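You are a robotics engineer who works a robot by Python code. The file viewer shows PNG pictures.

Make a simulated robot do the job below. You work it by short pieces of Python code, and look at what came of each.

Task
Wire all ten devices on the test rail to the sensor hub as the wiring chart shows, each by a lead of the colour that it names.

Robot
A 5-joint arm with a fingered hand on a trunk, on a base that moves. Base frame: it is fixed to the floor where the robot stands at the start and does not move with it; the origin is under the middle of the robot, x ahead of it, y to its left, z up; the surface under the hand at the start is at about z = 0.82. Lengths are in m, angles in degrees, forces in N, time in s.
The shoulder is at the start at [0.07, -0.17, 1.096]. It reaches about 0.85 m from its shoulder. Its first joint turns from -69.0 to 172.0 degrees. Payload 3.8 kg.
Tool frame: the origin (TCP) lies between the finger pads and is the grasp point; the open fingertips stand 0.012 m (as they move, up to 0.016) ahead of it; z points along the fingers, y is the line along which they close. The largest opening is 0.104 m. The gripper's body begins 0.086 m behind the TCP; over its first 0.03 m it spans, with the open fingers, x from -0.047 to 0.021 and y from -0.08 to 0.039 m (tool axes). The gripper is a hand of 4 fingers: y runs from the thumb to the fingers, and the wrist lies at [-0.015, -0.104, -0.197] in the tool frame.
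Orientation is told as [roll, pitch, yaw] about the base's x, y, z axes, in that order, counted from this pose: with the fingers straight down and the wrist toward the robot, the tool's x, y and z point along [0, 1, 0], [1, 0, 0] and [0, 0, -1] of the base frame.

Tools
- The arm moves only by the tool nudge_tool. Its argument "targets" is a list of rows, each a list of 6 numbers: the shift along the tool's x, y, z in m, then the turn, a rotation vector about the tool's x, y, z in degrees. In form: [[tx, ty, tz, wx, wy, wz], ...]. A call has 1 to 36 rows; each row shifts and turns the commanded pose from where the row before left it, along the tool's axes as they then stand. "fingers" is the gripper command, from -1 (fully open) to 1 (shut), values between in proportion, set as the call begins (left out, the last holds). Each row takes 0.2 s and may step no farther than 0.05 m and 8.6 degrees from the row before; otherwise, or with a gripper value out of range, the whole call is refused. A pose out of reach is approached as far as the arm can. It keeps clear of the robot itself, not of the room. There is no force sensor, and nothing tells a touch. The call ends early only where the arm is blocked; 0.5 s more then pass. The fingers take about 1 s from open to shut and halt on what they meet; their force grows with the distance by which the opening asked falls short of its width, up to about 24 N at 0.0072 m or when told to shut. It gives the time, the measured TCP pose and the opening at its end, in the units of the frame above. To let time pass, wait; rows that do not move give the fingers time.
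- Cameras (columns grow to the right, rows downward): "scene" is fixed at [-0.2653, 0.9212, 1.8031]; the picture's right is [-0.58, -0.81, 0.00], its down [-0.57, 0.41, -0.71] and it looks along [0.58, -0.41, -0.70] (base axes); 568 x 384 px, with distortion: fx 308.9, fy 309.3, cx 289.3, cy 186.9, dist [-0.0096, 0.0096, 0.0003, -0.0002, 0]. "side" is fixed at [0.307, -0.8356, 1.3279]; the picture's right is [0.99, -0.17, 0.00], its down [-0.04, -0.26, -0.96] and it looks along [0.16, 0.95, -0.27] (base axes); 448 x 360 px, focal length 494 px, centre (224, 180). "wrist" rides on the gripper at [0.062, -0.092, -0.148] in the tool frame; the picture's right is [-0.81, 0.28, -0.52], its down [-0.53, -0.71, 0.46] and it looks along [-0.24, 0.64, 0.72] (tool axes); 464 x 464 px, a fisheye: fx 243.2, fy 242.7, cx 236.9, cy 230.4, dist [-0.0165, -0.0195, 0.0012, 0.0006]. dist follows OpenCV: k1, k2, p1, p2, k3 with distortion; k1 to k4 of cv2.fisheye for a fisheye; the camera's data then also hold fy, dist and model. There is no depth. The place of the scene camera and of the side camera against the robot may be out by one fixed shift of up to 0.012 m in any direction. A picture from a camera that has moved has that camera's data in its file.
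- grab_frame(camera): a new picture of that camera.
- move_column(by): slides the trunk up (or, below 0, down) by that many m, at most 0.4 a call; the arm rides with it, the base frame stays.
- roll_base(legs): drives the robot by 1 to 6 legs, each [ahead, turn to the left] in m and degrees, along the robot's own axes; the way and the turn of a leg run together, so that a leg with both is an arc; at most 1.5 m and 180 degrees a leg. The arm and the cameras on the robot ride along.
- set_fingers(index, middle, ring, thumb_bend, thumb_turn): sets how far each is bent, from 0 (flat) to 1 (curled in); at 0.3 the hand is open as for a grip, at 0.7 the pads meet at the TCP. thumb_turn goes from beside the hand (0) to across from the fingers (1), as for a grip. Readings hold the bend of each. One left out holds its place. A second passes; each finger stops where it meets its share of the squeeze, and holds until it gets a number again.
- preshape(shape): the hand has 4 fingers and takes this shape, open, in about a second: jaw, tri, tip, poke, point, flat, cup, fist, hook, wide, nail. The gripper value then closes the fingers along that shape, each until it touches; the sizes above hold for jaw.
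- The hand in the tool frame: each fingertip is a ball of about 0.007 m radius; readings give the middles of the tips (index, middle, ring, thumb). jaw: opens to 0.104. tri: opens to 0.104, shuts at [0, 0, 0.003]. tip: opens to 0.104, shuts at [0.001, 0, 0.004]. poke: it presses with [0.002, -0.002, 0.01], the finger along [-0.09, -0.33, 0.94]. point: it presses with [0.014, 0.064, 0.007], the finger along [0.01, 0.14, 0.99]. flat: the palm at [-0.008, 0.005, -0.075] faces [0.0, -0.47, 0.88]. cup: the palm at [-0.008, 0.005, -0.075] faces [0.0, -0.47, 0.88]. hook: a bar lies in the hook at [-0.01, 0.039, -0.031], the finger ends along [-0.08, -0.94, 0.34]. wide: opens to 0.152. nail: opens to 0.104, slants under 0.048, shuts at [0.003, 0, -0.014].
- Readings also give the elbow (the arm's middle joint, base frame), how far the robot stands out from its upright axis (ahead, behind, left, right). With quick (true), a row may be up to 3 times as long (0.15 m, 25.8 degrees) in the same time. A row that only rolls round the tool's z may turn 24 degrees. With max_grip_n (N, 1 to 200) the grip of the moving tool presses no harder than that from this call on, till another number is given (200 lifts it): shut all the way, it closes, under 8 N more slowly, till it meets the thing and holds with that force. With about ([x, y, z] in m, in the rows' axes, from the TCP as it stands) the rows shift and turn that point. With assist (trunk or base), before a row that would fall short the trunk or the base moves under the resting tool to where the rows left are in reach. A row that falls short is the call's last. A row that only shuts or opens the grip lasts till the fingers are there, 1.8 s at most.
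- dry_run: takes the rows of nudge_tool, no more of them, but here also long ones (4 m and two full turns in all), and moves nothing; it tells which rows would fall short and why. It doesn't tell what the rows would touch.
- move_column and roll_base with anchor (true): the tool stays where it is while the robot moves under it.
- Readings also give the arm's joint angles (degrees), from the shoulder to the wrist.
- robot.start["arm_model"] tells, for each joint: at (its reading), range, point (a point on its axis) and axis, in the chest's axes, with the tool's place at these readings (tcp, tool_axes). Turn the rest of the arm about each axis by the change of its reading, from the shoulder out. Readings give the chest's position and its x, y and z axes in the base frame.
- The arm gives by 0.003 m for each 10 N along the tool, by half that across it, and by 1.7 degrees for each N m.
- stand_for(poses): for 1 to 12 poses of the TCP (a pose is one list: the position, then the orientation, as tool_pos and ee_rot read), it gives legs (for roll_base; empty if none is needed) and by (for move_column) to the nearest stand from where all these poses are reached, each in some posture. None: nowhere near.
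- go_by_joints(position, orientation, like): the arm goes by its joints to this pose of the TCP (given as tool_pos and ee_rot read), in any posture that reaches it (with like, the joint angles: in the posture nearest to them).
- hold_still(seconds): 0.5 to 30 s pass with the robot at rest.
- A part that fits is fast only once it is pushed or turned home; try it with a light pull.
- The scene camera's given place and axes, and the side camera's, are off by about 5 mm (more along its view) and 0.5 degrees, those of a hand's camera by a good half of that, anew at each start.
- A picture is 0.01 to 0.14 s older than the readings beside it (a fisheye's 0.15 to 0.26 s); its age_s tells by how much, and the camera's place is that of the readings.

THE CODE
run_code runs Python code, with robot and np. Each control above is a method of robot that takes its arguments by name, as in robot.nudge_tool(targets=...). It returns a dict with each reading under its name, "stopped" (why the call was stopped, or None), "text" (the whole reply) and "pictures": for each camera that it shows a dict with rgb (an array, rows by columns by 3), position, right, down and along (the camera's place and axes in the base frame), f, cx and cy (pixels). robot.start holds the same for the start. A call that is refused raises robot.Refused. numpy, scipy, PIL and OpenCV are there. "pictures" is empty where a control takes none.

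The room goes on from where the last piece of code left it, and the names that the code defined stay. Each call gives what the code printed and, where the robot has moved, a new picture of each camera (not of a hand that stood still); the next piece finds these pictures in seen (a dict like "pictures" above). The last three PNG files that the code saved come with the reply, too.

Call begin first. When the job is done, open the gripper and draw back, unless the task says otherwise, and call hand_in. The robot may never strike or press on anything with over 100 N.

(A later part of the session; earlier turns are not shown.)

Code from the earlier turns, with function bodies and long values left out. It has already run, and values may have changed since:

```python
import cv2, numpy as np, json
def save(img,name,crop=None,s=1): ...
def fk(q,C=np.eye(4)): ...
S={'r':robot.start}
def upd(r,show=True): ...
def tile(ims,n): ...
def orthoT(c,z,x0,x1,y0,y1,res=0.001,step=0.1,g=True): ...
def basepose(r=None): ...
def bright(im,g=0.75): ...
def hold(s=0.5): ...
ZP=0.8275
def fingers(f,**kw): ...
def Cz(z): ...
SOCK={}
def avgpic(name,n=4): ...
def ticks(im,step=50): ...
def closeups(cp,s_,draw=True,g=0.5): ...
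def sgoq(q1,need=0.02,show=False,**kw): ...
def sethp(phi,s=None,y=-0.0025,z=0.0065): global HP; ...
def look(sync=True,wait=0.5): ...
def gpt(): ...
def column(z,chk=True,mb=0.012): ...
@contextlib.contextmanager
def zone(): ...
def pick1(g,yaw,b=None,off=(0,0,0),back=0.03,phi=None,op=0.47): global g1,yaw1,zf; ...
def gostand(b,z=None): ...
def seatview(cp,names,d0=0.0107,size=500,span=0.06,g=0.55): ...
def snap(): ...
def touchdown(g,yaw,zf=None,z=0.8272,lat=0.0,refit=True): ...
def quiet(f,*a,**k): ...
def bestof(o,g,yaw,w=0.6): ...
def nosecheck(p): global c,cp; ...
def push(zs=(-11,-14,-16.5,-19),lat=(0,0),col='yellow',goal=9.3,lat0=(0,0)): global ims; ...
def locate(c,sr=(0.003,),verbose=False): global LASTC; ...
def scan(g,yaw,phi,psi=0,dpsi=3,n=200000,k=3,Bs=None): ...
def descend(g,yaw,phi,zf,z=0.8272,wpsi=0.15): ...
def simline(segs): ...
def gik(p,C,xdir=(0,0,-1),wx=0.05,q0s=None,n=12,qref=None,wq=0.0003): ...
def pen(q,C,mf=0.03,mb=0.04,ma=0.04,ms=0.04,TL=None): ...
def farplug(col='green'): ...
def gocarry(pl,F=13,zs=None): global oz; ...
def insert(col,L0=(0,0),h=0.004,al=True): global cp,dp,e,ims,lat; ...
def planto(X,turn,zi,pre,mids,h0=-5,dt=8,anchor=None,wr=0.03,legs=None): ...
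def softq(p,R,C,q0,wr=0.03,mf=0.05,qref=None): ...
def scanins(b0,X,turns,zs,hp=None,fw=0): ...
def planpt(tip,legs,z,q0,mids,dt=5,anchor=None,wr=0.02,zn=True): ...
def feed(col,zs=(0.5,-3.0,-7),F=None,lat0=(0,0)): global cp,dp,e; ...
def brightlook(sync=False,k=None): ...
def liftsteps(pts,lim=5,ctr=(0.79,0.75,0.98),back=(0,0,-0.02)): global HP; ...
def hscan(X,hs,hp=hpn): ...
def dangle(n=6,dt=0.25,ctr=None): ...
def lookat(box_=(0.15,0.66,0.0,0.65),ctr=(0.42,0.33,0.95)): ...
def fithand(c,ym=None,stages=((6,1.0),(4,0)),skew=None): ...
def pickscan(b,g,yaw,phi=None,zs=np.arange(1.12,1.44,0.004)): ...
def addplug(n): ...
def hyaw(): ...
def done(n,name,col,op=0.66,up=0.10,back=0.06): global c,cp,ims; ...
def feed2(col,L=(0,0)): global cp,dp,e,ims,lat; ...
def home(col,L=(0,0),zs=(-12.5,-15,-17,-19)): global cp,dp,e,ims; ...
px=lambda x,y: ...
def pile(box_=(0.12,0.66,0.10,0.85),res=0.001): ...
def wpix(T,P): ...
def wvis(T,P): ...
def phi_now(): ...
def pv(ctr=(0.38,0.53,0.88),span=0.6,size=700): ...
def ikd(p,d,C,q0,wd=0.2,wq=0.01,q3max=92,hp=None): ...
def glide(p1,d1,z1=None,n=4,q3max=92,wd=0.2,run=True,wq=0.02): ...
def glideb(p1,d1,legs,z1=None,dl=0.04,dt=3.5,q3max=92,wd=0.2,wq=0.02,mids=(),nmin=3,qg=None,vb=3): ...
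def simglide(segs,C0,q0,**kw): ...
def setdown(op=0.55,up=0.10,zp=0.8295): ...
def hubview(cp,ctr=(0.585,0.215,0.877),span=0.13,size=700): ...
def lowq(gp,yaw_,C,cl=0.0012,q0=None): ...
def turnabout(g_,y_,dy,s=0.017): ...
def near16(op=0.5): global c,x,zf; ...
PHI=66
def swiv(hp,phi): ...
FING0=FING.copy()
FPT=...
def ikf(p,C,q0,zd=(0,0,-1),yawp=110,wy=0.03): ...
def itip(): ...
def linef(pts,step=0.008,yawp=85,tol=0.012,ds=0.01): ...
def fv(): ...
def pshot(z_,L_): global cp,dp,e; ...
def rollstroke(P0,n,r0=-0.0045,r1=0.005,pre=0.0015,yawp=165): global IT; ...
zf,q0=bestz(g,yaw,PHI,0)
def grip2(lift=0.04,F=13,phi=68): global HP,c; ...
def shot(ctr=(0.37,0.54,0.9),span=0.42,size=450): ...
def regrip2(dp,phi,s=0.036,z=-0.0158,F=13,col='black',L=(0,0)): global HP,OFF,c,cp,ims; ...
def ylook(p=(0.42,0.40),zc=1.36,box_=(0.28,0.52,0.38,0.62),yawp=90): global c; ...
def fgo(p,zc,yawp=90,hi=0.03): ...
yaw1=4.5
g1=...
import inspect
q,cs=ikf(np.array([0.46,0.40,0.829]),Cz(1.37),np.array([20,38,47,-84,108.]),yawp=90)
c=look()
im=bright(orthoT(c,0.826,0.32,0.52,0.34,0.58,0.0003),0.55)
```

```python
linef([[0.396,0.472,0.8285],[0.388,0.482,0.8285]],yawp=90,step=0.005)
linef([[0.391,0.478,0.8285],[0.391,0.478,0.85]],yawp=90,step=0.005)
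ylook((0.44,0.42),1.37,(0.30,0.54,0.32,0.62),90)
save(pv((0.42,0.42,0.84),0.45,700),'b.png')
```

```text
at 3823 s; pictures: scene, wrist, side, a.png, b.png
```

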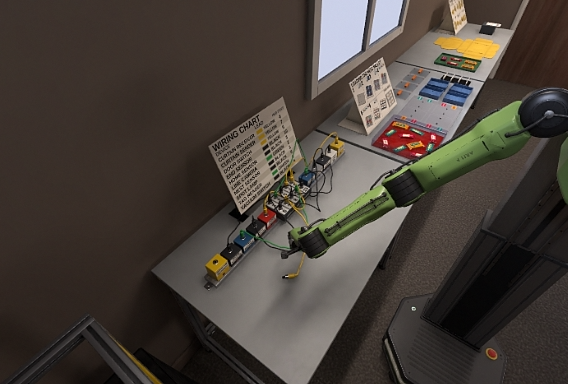

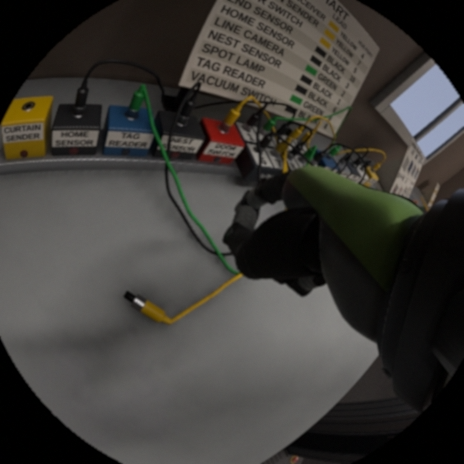

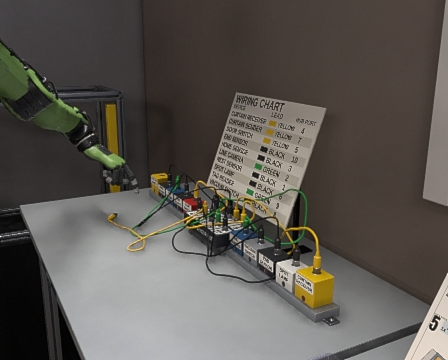

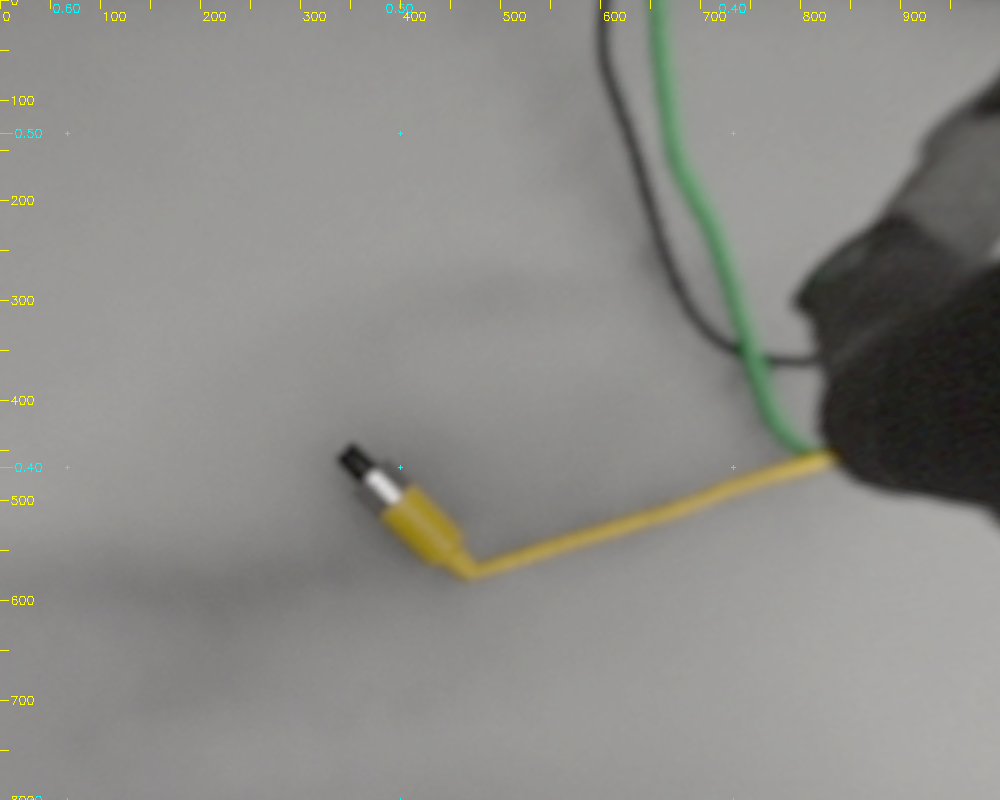

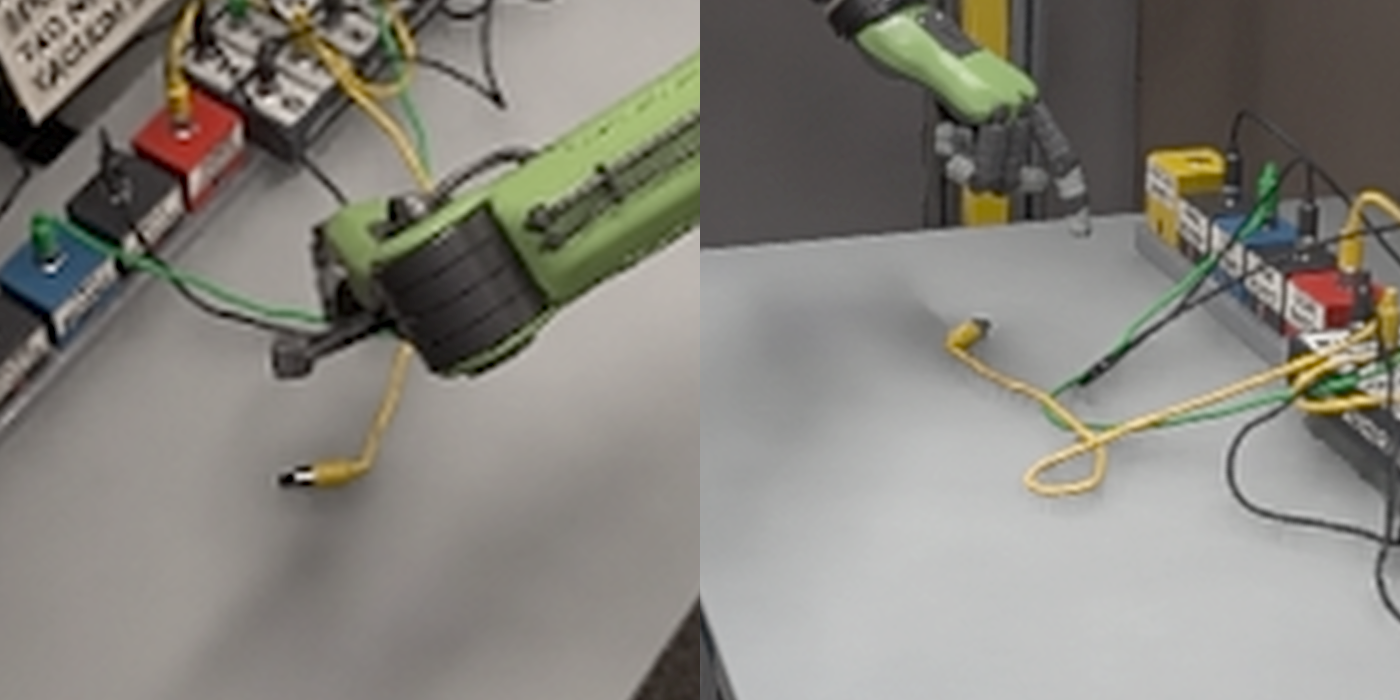

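```python
column(1.48,False); FING=FING0; upd(robot.preshape(shape='nail'),False); fingers(0.5)
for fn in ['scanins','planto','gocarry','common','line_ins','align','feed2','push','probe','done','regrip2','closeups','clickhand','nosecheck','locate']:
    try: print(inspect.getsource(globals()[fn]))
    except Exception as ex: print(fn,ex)
```

```text
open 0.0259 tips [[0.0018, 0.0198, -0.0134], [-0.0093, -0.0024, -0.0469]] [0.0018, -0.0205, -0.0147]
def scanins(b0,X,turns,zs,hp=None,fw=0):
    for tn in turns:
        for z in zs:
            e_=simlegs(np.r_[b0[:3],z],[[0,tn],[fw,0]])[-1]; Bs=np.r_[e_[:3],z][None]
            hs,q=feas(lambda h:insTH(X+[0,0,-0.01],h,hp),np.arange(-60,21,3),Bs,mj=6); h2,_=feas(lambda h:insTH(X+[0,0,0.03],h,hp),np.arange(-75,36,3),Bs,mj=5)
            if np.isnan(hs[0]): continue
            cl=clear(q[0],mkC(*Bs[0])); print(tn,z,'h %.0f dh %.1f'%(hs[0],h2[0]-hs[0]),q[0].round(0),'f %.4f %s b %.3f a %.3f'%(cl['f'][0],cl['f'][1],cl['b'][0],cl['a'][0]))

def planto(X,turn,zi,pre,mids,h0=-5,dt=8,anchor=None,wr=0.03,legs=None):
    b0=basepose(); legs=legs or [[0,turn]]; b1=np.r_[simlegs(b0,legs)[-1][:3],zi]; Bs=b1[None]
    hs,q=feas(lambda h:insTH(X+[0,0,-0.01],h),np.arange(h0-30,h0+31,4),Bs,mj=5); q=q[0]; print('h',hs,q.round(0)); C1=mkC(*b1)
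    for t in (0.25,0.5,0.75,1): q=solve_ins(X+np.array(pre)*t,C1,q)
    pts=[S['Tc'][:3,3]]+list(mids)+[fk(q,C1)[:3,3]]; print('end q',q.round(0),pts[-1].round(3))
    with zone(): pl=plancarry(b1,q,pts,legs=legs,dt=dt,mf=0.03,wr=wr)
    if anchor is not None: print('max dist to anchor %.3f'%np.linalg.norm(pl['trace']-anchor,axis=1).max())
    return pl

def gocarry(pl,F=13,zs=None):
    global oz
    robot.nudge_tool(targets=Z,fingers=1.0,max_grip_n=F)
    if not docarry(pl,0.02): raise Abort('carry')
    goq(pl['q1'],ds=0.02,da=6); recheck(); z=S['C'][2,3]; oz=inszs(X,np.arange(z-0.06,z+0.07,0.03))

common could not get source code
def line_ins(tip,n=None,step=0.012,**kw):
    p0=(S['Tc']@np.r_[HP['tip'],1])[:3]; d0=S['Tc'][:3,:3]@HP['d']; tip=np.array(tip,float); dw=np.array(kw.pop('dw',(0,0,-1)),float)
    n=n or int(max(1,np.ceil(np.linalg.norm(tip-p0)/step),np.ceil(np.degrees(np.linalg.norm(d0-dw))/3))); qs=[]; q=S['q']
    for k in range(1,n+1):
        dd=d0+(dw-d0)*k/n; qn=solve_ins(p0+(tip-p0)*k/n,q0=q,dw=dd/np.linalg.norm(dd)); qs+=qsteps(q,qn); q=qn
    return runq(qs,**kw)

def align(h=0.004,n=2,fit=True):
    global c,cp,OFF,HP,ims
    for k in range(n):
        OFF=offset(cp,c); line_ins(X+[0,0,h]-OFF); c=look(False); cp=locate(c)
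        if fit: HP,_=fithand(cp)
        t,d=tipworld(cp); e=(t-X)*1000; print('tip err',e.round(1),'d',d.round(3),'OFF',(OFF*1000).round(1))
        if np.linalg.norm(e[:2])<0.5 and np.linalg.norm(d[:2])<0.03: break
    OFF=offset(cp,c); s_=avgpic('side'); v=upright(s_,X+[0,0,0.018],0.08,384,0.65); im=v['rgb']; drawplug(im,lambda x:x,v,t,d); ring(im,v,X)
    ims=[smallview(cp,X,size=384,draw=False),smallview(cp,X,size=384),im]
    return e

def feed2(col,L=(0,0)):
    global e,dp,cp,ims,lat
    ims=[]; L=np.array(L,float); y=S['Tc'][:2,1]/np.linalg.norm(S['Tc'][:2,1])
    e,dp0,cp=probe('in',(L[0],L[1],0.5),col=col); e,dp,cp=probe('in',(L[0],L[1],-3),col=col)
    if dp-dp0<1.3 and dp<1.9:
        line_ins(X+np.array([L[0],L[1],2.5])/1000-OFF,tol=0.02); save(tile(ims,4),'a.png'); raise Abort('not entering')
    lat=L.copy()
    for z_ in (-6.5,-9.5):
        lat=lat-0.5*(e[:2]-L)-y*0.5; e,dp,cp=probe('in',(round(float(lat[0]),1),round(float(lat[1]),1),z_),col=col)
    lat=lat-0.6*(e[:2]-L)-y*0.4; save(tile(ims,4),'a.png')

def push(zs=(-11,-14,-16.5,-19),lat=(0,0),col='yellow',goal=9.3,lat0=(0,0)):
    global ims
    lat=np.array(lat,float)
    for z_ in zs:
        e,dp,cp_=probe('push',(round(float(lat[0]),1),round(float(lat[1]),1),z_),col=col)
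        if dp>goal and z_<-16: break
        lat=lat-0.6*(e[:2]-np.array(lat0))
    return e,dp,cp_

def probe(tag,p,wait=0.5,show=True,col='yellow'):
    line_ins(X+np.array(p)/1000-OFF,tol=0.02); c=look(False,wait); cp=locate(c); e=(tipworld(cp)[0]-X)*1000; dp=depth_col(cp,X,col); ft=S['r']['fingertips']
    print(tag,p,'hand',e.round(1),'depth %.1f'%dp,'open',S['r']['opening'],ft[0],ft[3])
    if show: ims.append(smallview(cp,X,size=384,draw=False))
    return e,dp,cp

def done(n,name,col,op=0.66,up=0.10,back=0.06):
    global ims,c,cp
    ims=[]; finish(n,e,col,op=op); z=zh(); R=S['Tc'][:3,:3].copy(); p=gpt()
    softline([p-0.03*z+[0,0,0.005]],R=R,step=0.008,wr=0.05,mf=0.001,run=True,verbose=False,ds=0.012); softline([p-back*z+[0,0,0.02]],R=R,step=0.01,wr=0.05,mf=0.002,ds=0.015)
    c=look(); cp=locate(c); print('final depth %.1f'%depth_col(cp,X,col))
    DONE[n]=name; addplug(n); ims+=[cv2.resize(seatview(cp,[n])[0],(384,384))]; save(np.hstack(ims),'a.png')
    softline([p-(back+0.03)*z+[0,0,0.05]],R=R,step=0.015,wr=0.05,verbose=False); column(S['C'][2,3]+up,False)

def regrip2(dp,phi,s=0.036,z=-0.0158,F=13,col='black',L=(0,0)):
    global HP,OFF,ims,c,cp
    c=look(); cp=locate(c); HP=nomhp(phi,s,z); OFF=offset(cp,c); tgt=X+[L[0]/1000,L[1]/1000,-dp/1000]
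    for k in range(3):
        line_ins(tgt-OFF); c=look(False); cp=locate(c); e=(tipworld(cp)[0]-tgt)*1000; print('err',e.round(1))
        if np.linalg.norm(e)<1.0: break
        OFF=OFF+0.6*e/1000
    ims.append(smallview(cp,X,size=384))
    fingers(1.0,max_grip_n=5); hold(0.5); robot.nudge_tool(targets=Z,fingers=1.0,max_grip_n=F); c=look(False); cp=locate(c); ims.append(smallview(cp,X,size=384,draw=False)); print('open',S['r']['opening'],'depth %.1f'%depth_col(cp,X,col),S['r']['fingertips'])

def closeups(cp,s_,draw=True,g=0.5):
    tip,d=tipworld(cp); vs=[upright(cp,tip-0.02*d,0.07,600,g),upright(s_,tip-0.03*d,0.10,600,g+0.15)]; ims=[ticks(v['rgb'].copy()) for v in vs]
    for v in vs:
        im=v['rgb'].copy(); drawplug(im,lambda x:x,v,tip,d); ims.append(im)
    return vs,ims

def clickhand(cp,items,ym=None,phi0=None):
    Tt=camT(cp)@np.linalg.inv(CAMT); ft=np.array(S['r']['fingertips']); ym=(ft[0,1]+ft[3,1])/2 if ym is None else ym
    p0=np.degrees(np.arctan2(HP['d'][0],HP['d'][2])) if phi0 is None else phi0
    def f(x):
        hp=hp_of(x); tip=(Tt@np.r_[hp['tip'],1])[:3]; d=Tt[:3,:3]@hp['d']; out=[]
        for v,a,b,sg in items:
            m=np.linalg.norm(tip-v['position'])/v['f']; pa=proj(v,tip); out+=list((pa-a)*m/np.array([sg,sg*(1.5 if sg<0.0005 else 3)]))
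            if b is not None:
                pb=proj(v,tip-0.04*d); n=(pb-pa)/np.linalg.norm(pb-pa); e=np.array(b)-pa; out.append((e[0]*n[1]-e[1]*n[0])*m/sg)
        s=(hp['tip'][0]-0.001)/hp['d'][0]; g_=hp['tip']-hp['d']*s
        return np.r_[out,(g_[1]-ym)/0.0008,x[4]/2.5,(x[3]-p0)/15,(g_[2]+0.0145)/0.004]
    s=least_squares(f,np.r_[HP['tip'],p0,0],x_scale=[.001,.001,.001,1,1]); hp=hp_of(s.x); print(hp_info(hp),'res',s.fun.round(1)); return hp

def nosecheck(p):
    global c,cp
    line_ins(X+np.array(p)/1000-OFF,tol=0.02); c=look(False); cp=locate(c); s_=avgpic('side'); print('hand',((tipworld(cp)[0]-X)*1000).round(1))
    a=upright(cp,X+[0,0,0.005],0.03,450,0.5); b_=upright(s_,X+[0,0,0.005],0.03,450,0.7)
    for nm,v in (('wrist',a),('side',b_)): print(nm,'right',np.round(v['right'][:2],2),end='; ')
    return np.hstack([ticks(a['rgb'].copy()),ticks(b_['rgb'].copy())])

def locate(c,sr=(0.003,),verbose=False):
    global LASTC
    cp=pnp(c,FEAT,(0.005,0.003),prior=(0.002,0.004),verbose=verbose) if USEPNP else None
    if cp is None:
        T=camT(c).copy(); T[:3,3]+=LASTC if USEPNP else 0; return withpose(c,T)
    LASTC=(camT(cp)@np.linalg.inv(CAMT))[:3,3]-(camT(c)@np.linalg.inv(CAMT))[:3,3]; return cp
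at 3827 s; pictures: scene, wrist, side
```

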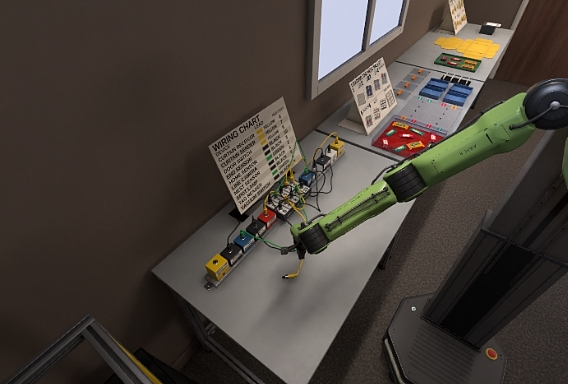

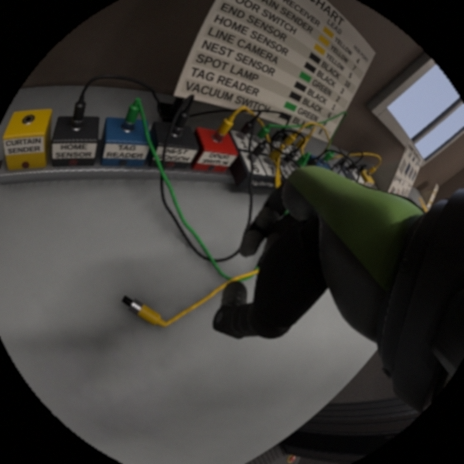

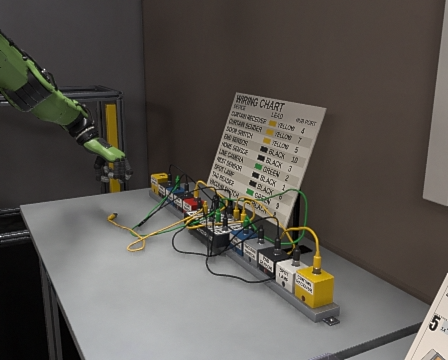

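```python
g=np.array([0.3795,0.491,ZP]); yaw=45
X=SOCK['SENDER'].copy(); print(X,SOCK[7],np.linalg.norm(X-SOCK[7]))
sethp(66,0.036,-0.001,-0.014)
for v in (0.09,0.15,0.2,0.25,0.3):
    for hd in (70,80,90,100):
        pickscan(np.array([-0.22,v,hd]),g,yaw)
for v in (0.15,0.22,0.3,0.38):
    print('v',v); scanins(np.array([-0.22,v,90.]),X,(-20,-10,0),(1.0,1.04,1.08,1.12))
```

```text
[0.6005 0.6339 0.8989] [0.5786 0.2565 0.873 ] 0.37892591262473724
[-0.22  0.09 70.  ] none
[-0.22  0.09 80.  ] z 1.132 psi 7.7 [  24.   39.   90. -110.  119.] jm 5
[-0.22  0.09 90.  ] z 1.252 psi -0.1 [  8.  43.  78. -95. 133.] jm 20
[ -0.22   0.09 100.  ] z 1.384 psi 0.1 [  4.  41.  49. -70. 144.] jm 21
[-0.22  0.15 70.  ] none
[-0.22  0.15 80.  ] z 1.160 psi 0.6 [  11.   44.   98. -111.  124.] jm 4
[-0.22  0.15 90.  ] z 1.328 psi -0.2 [ -3.  42.  75. -85. 141.] jm 30
[ -0.22   0.15 100.  ] z 1.424 psi -0.2 [ -4.  39.  49. -64. 149.] jm 21
[-0.22  0.2  70.  ] z 1.156 psi 7.2 [  14.   37.  104. -110.  118.] jm 5
[-0.22  0.2  80.  ] z 1.248 psi -0.0 [ -2.  43.  95. -98. 133.] jm 17
[-0.22  0.2  90.  ] z 1.368 psi -0.1 [-10.  41.  74. -78. 146.] jm 26
[ -0.22   0.2  100.  ] z 1.436 psi -1.7 [-12.  39.  54. -64. 154.] jm 18
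[-0.22  0.25 70.  ] z 1.164 psi 1.1 [   5.   42.  110. -111.  121.] jm 4
[-0.22  0.25 80.  ] z 1.304 psi 0.0 [-11.  43.  93. -89. 139.] jm 26
[-0.22  0.25 90.  ] z 1.396 psi 0.0 [-17.  41.  74. -72. 150.] jm 22
[ -0.22   0.25 100.  ] z 1.436 psi -3.7 [-21.  40.  60. -65. 159.] jm 13
[-0.22  0.3  70.  ] z 1.236 psi 0.1 [ -8.  44. 107. -99. 130.] jm 16
[-0.22  0.3  80.  ] z 1.340 psi 0.0 [-20.  44.  91. -81. 145.] jm 27
[-0.22  0.3  90.  ] z 1.412 psi 0.0 [-25.  41.  75. -67. 155.] jm 17
[ -0.22   0.3  100.  ] z 1.436 psi -4.7 [-29.  40.  65. -64. 164.] jm 8
v 0.15
-20 1.0 h -4 dh 0.4 [ 71.  32.  39. -42. -64.] f 0.0171 yL b 0.048 a 0.048
-20 1.04 h -4 dh -0.0 [ 66.  32.  39. -38. -62.] f 0.0171 yL b 0.048 a 0.068
-20 1.08 h -4 dh -0.4 [ 63.  32.  37. -33. -60.] f 0.0171 yL b 0.048 a 0.092
-20 1.12 h -3 dh -0.6 [ 62.  32.  32. -27. -60.] f 0.0171 yL b 0.048 a 0.123
-10 1.0 h -9 dh 0.5 [ 62.  46.  48. -48. -54.] f 0.0171 yL b 0.047 a 0.030
-10 1.04 h -9 dh -0.2 [ 57.  46.  48. -44. -51.] f 0.0171 yL b 0.047 a 0.051
-10 1.08 h -8 dh -0.7 [ 53.  46.  46. -39. -48.] f 0.0171 yL b 0.047 a 0.075
-10 1.12 h -7 dh -1.2 [ 50.  45.  43. -33. -46.] f 0.0171 yL b 0.047 a 0.102
0 1.0 h -15 dh 0.8 [ 52.  60.  50. -52. -41.] f 0.0171 yL b 0.045 a 0.034
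0 1.04 h -15 dh -0.1 [ 46.  60.  50. -48. -36.] f 0.0172 yL b 0.045 a 0.057
0 1.08 h -14 dh -1.1 [ 41.  59.  49. -44. -31.] f 0.0172 yL b 0.045 a 0.082
0 1.12 h -12 dh -1.9 [ 36.  58.  47. -38. -29.] f 0.0172 yL b 0.046 a 0.109
v 0.22
-20 1.0 h -11 dh 0.1 [ 58.  39.  60. -55. -54.] f 0.0171 yL b 0.046 a 0.001
-20 1.04 h -11 dh -0.4 [ 53.  39.  60. -51. -52.] f 0.0171 yL b 0.046 a 0.021
-20 1.08 h -10 dh -0.8 [ 49.  39.  59. -46. -49.] f 0.0171 yL b 0.046 a 0.044
-20 1.12 h -9 dh -1.2 [ 46.  38.  57. -40. -48.] f 0.0171 yL b 0.047 a 0.070
-10 1.0 h -17 dh 0.3 [ 49.  53.  64. -59. -41.] f 0.0171 yL b 0.045 a 0.005
-10 1.04 h -17 dh -0.5 [ 43.  54.  64. -55. -37.] f 0.0171 yL b 0.045 a 0.029
-10 1.08 h -16 dh -1.3 [ 38.  54.  63. -51. -33.] f 0.0172 yL b 0.045 a 0.054
-10 1.12 h -14 dh -2.1 [ 33.  53.  61. -45. -30.] f 0.0172 yL b 0.045 a 0.081
0 1.0 h -27 dh 1.0 [ 38.  68.  62. -65. -24.] f 0.0172 yL b 0.044 a 0.032
0 1.04 h -27 dh -0.1 [ 31.  68.  62. -62. -18.] f 0.0172 yL b 0.044 a 0.059
0 1.08 h -26 dh -1.3 [ 25.  67.  62. -58. -13.] f 0.0173 yL b 0.044 a 0.088
0 1.12 h -23 dh -2.8 [ 18.  67.  61. -52.  -8.] f 0.0173 yL b 0.044 a 0.117
v 0.3
-20 1.0 h -20 dh -0.0 [ 47.  48.  75. -65. -43.] f 0.0171 yL b 0.044 a -0.018
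-20 1.04 h -19 dh -0.7 [ 42.  48.  75. -61. -39.] f 0.0171 yL b 0.044 a 0.005
-20 1.08 h -18 dh -1.4 [ 37.  48.  74. -56. -36.] f 0.0171 yL b 0.045 a 0.030
-20 1.12 h -16 dh -2.0 [ 32.  48.  72. -50. -34.] f 0.0171 yL b 0.045 a 0.056
-10 1.0 h -29 dh 0.5 [ 37.  63.  75. -71. -26.] f 0.0172 yL b 0.044 a 0.009
-10 1.04 h -29 dh -0.5 [ 30.  63.  75. -67. -20.] f 0.0172 yL b 0.044 a 0.037
-10 1.08 h -27 dh -1.7 [ 23.  63.  74. -63. -15.] f 0.0172 yL b 0.044 a 0.067
-10 1.12 h -24 dh -3.2 [ 17.  63.  74. -57. -11.] f 0.0172 yL b 0.044 a 0.098
0 1.0 h -45 dh 1.7 [ 27.  75.  66. -79.  -9.] f 0.0172 yL b 0.046 a 0.050
0 1.04 h -45 dh 0.5 [ 21.  74.  66. -77.  -3.] f 0.0172 yL b 0.046 a 0.078
0 1.08 h -44 dh -0.8 [ 15.  73.  65. -74.   2.] f 0.0173 yL b 0.046 a 0.106
0 1.12 h -42 dh -2.3 [ 10.  72.  65. -70.   7.] f 0.0172 yL b 0.045 a 0.135
v 0.38
-20 1.0 h -31 dh 0.1 [ 38.  57.  83. -74. -30.] f 0.0171 yL b 0.044 a -0.013
-20 1.04 h -30 dh -0.9 [ 31.  58.  83. -70. -25.] f 0.0171 yL b 0.044 a 0.014
-20 1.08 h -28 dh -2.0 [ 25.  58.  83. -65. -20.] f 0.0172 yL b 0.044 a 0.044
-20 1.12 h -25 dh -3.2 [ 19.  58.  82. -58. -17.] f 0.0172 yL b 0.044 a 0.075
-10 1.0 h -45 dh 1.2 [ 27.  71.  78. -83. -12.] f 0.0172 yL b 0.046 a 0.031
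-10 1.04 h -45 dh 0.1 [ 21.  71.  78. -81.  -6.] f 0.0172 yL b 0.046 a 0.061
-10 1.08 h -44 dh -1.3 [ 14.  70.  78. -77.  -0.] f 0.0173 yL b 0.046 a 0.092
-10 1.12 h -41 dh -3.0 [  7.  70.  78. -72.   5.] f 0.0174 yL b 0.045 a 0.124
at 3827 s; pictures: none, as the robot has not moved
```

```python
with zone(): gostand(np.r_[-0.22,0.15,90,1.3,0,-10,70,115,-80,10])
print(basepose()); pickscan(basepose(),g,yaw)
pick1(g,yaw,None,op=0.45,back=0.03)
```

```text
legs [[0.059, 0.0]] clear 0.267 free 0.181 end [-0.2191  0.1499 89.9308]
t 3834.2 stop None tcp [0.3609 0.5842 1.2206] open 0.0258 q [-10.1  70.1 114.9 -79.9  10.1] chest [-0.2195  0.1532  1.4613] hd 89.93
[-0.2195  0.1532 89.9308  1.4613]
[-0.22  0.15 89.93  1.46] z 1.332 psi 0.0 [ -3.  42.  75. -84. 141.] jm 31
open 0.0274 tips [[0.0029, 0.0211, -0.0129], [-0.0089, -0.0037, -0.0472]] [0.0021, -0.0226, -0.0149]
z 1.328 psi -0.1 [ -2.  42.  75. -85. 140.]
  cmd-tool off [-1.9833  4.1843 -0.2291 -0.0036 -0.0186 -0.0405]
plug [ 0.3819  0.4903 49.0152] rms 9.2
shift [ 2.4 -0.7  0. ] 4.0 hover q [ -9.  42.  83. -88. 144.] pick q [ -5.  43.  77. -82. 139.] [-0.7 -0.  -0. ] {'f': -0.0, 'b': 0.044, 'a': 0.118, 's': 0.191}
at 3842 s; pictures: scene, wrist, side, p.png
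```

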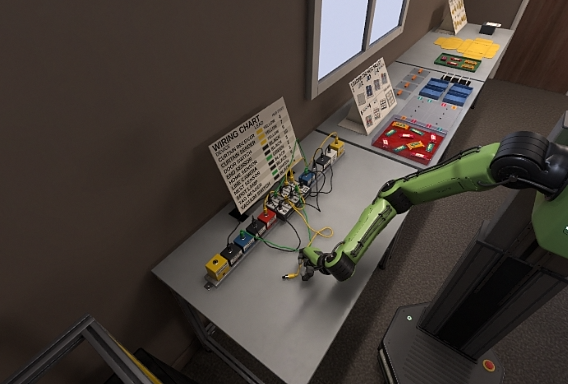

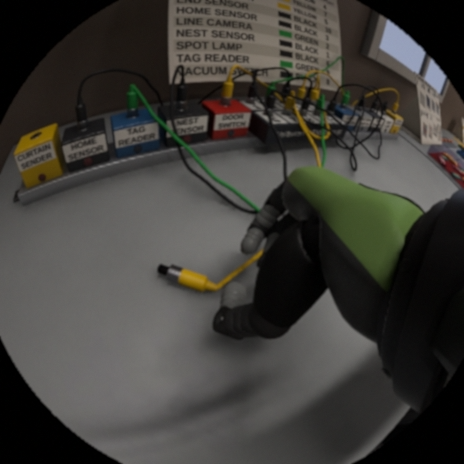

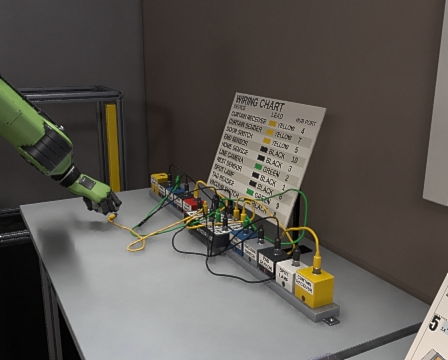

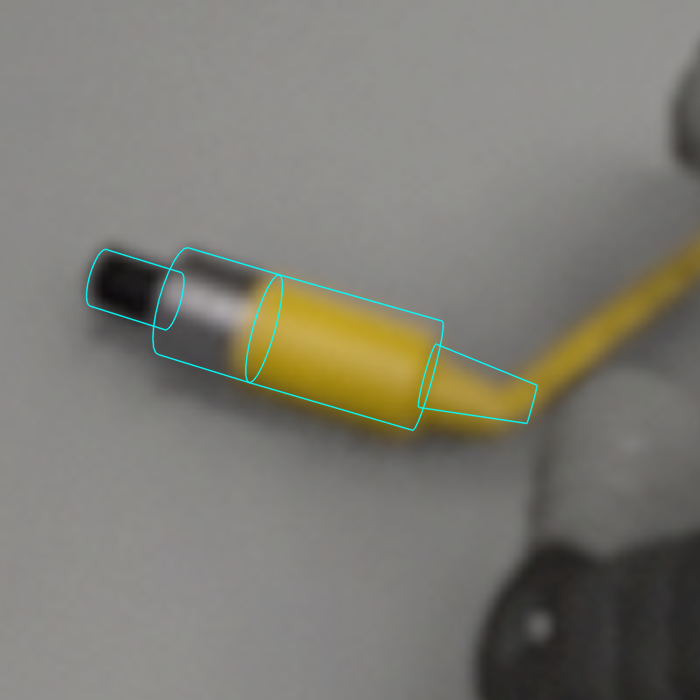

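```python
g1,yaw1=turnabout(g1,yaw1,-3.0,s=0.006); near16(0.47)
```

```text
open 0.0274 tips [[0.0029, 0.0211, -0.0129], [-0.0089, -0.0037, -0.0472]] [0.0021, -0.0226, -0.0149]
z 1.328 psi -0.1 [ -3.  42.  75. -84. 140.]
[-0.3 -0.  -0. ]
[ 0.3812  0.4909 48.8856] 8.013314355854268
at 3845 s; pictures: scene, wrist, side, p.png
```

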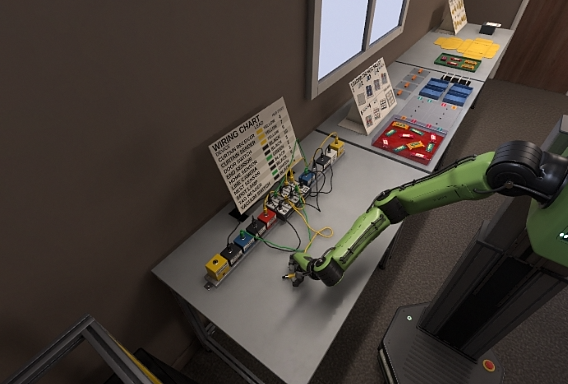

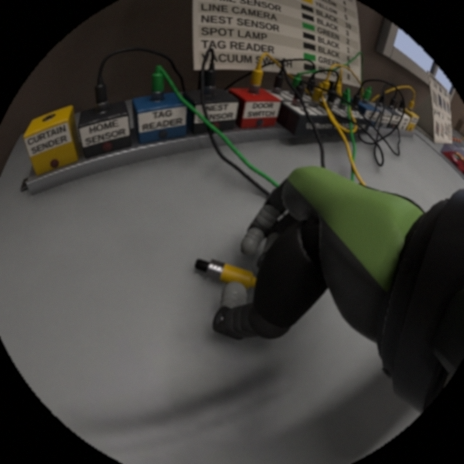

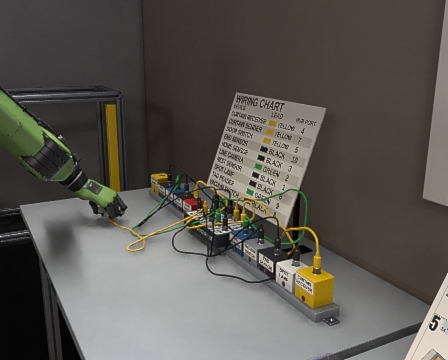

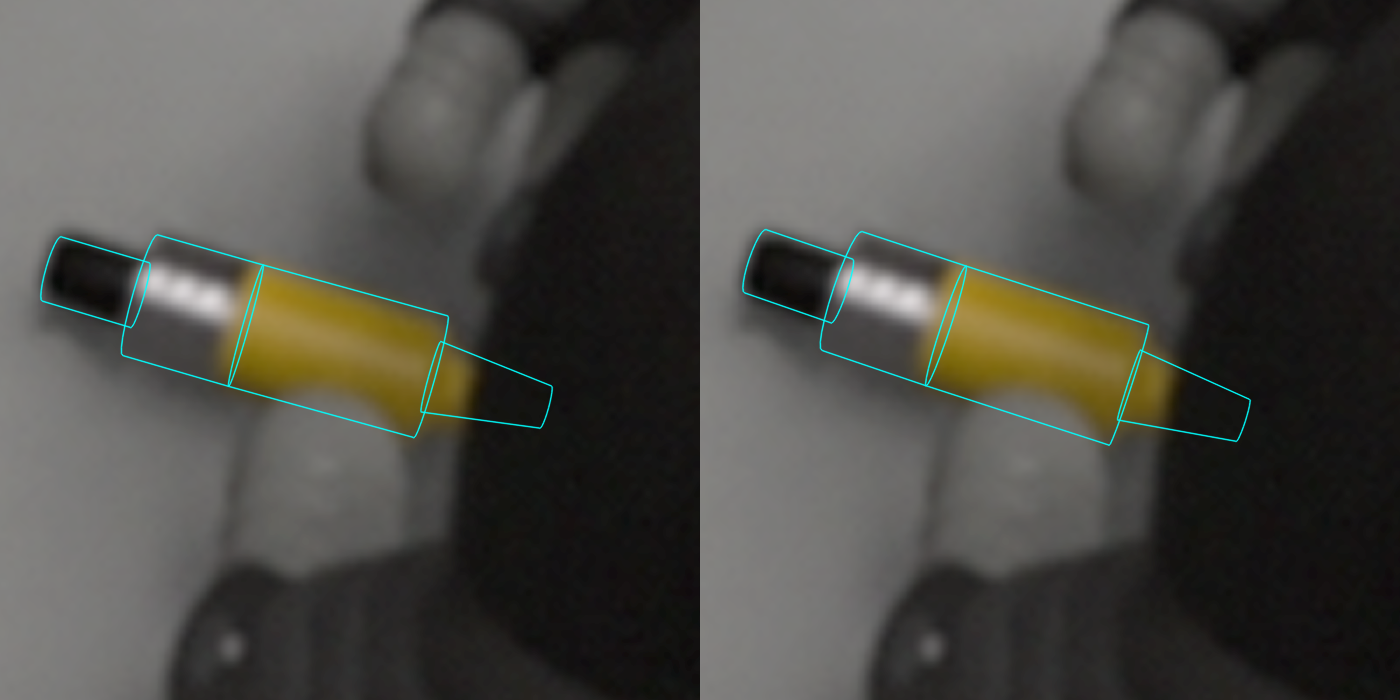

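```python
descend(g1,yaw1,PHI,zf,z=0.829); grip2(0.05)
```

```text
e [-0.4 -0.  -0. ]
stopped None tips [0.8291 0.8305] lag [-1.2  0.4  0.5]
open 0.0095 tips [[0.0041, 0.0111, -0.0145], [-0.009, -0.0042, -0.0501]] [0.0029, -0.0149, -0.0151]
0.0088
hand fit tip [ 0.0319 -0.0012  0.0056] phi 61.7 skew 0.0 pinch at s=0.0351 y=-0.0012 z=-0.0110 rms 8.6 tips z -0.0128 -0.0153 sep 0.0253
0.0085 [[0.0039, 0.0114, -0.0128], [-0.0086, -0.0029, -0.0587], [-0.0245, -0.0049, -0.0639], [0.003, -0.0139, -0.0153]]
at 3854 s; pictures: scene, wrist, side, a.png
```

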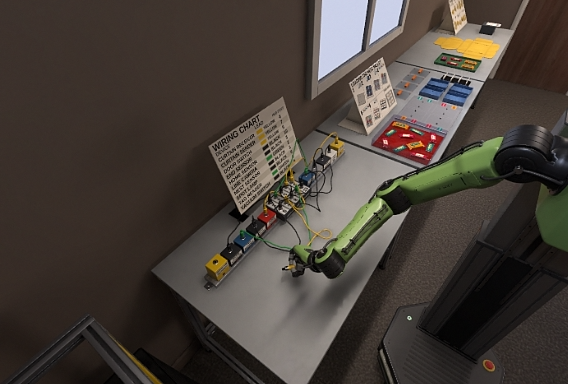

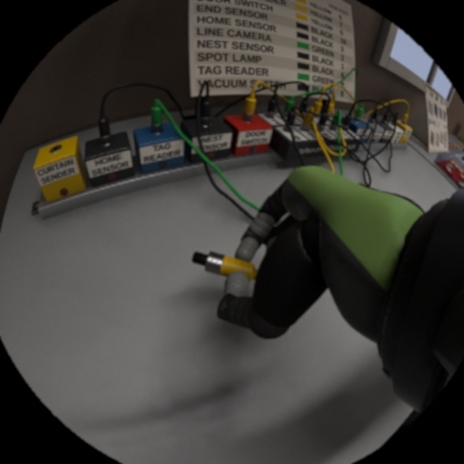

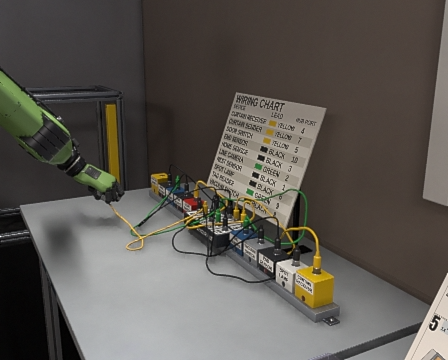

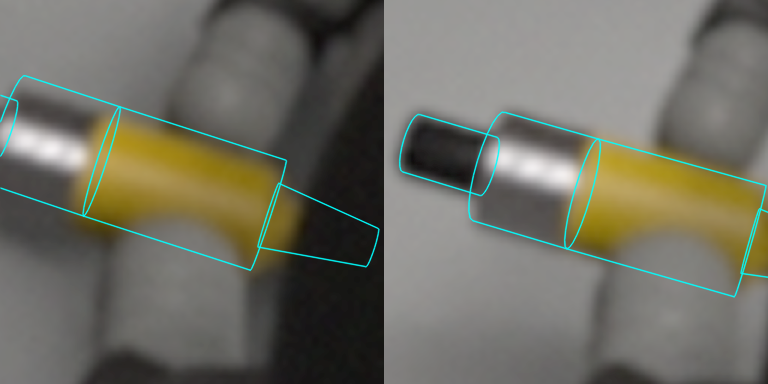

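```python
X=SOCK['SENDER'].copy(); anchor=SOCK[7]+[0,0,0.047]
scanins(basepose(),X,(-12,-8,-4,0),(1.04,1.07,1.1))
pl=planto(X,-8,1.07,(-0.08,0,0.08),[np.array([0.42,0.54,0.99])],h0=-8,dt=3.5,wr=0.02,anchor=anchor)
print(pl.keys()); print(pl['trace'][::max(1,len(pl['trace'])//14)].round(3))
```

```text
-12 1.04 h -9 dh 0.3 [ 63.  42.  43. -45. -53.] f 0.0177 yL b 0.052 a 0.066
-12 1.07 h -9 dh -0.2 [ 60.  42.  42. -42. -51.] f 0.0177 yL b 0.052 a 0.083
-12 1.1 h -8 dh -0.5 [ 57.  42.  40. -38. -49.] f 0.0177 yL b 0.052 a 0.102
-8 1.04 h -11 dh 0.3 [ 59.  48.  45. -47. -48.] f 0.0177 yL b 0.051 a 0.063
-8 1.07 h -11 dh -0.2 [ 56.  47.  44. -44. -46.] f 0.0177 yL b 0.051 a 0.080
-8 1.1 h -11 dh -0.7 [ 53.  47.  43. -40. -44.] f 0.0177 yL b 0.051 a 0.099
-4 1.04 h -14 dh 0.3 [ 55.  53.  47. -49. -43.] f 0.0177 yL b 0.050 a 0.063
-4 1.07 h -14 dh -0.2 [ 52.  53.  46. -46. -40.] f 0.0177 yL b 0.050 a 0.080
-4 1.1 h -13 dh -0.8 [ 49.  52.  44. -42. -38.] f 0.0178 yL b 0.051 a 0.099
0 1.04 h -17 dh 0.4 [ 51.  58.  47. -50. -37.] f 0.0178 yL b 0.050 a 0.066
0 1.07 h -17 dh -0.2 [ 47.  58.  46. -48. -34.] f 0.0178 yL b 0.050 a 0.084
0 1.1 h -16 dh -0.9 [ 44.  57.  45. -44. -31.] f 0.0178 yL b 0.050 a 0.103
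h [-11.1752] [ 56.  47.  44. -44. -46.]
end q [ 53.  47.  72. -70. -43.] [0.531 0.633 1.01 ]
0 [ 0.   -2.67] z 1.34 [ -0.  44.  80. -89. 127.] [0.38 0.52 0.91] [0.4  0.49 0.87] rot 3 d [ 0.6  0.8 -0.2] clr 0.052
1 [ 0.   -2.67] z 1.30 [  7.  48.  85. -94.  99.] [0.4  0.54 0.94] [0.42 0.51 0.9 ] rot 8 d [ 0.3  0.9 -0.3] clr 0.062
2 [ 0.   -2.67] z 1.25 [ 15.  49.  90. -95.  72.] [0.41 0.55 0.98] [0.43 0.52 0.93] rot 12 d [ 0.1  0.9 -0.5] clr 0.084
3 [0 0] z 1.21 [ 25.  50.  91. -95.  45.] [0.44 0.56 1.01] [0.44 0.56 0.96] rot 14 d [-0.1  0.8 -0.6] clr 0.083
4 [0 0] z 1.16 [ 34.  50.  86. -89.  20.] [0.47 0.58 1.01] [0.47 0.58 0.97] rot 14 d [-0.2  0.6 -0.8] clr 0.070
5 [0 0] z 1.12 [ 42.  49.  81. -82.  -5.] [0.49 0.6  1.02] [0.49 0.6  0.98] rot 11 d [-0.2  0.4 -0.9] clr 0.055
6 [0 0] z 1.07 [ 49.  48.  75. -74. -30.] [0.52 0.62 1.03] [0.52 0.62 0.98] rot 4 d [-0.1  0.1 -1. ] clr 0.040
steps 7 worst 0.040 last 0.035 dq [  4.  -1.  -3.   4. -13.] box [0.38 0.49 0.87] [0.52 0.62 1.03]
max dist to anchor 0.387
dict_keys(['plan', 'worst', 'trace', 'b1', 'q1'])
[[0.383 0.505 0.892]
 [0.383 0.517 0.91 ]
 [0.4   0.488 0.865]
 [0.399 0.515 0.902]
 [0.399 0.536 0.941]
 [0.416 0.507 0.896]
 [0.415 0.533 0.934]
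 [0.414 0.554 0.975]
 [0.432 0.524 0.93 ]
 [0.435 0.542 0.967]
 [0.439 0.556 1.006]
 [0.439 0.556 0.961]
 [0.452 0.568 0.987]
 [0.466 0.579 1.014]
 [0.466 0.579 0.969]
 [0.479 0.59  0.995]
 [0.493 0.601 1.022]
 [0.493 0.601 0.977]
 [0.506 0.612 1.002]
 [0.518 0.623 1.029]
 [0.518 0.623 0.984]]
at 3854 s; pictures: none, as the robot has not moved
```

```python
gocarry(pl)
c=look(); cp=locate(c); s_=avgpic('side',6); vs,ims_=closeups(cp,s_); save(tile(ims_,2),'a.png'); print(S['r']['opening'],S['r']['fingertips'])
save(pv((0.52,0.48,0.9),0.55,800),'b.png')
```

```text
t 3874.6 stop None tcp [0.5203 0.6202 0.9846] open 0.0073 q [ 48.8  48.3  75.6 -73.9 -30.1] chest [-0.2207  0.1486  1.0713] hd 81.81
hand fit tip [ 0.0328 -0.0019  0.0048] phi 66.2 skew 0.0 pinch at s=0.0348 y=-0.0019 z=-0.0093 rms 2.5 tips z -0.0131 -0.0153 sep 0.0239
z 1.01 h -10 dh 0.3 [ 59.  48.  50. -48. -51.] f 0.018 yL b 0.049 a 0.033 s 0.243 side 0.015
z 1.04 h -9 dh -0.2 [ 55.  48.  49. -45. -48.] f 0.018 yL b 0.049 a 0.049 s 0.241 side 0.015
z 1.07 h -9 dh -0.7 [ 51.  48.  49. -42. -46.] f 0.018 yL b 0.049 a 0.067 s 0.238 side 0.015
z 1.10 h -8 dh -1.1 [ 48.  48.  47. -38. -44.] f 0.018 yL b 0.050 a 0.086 s 0.235 side 0.015
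z 1.13 h -7 dh -1.4 [ 46.  47.  44. -33. -43.] f 0.018 yL b 0.050 a 0.107 s 0.232 side 0.015
0.0073 [[0.0033, 0.01, -0.0131], [-0.0083, -0.0012, -0.0586], [-0.0251, -0.004, -0.0654], [0.003, -0.0139, -0.0153]]
at 3876 s; pictures: scene, wrist, side, h.png, a.png, b.png
```

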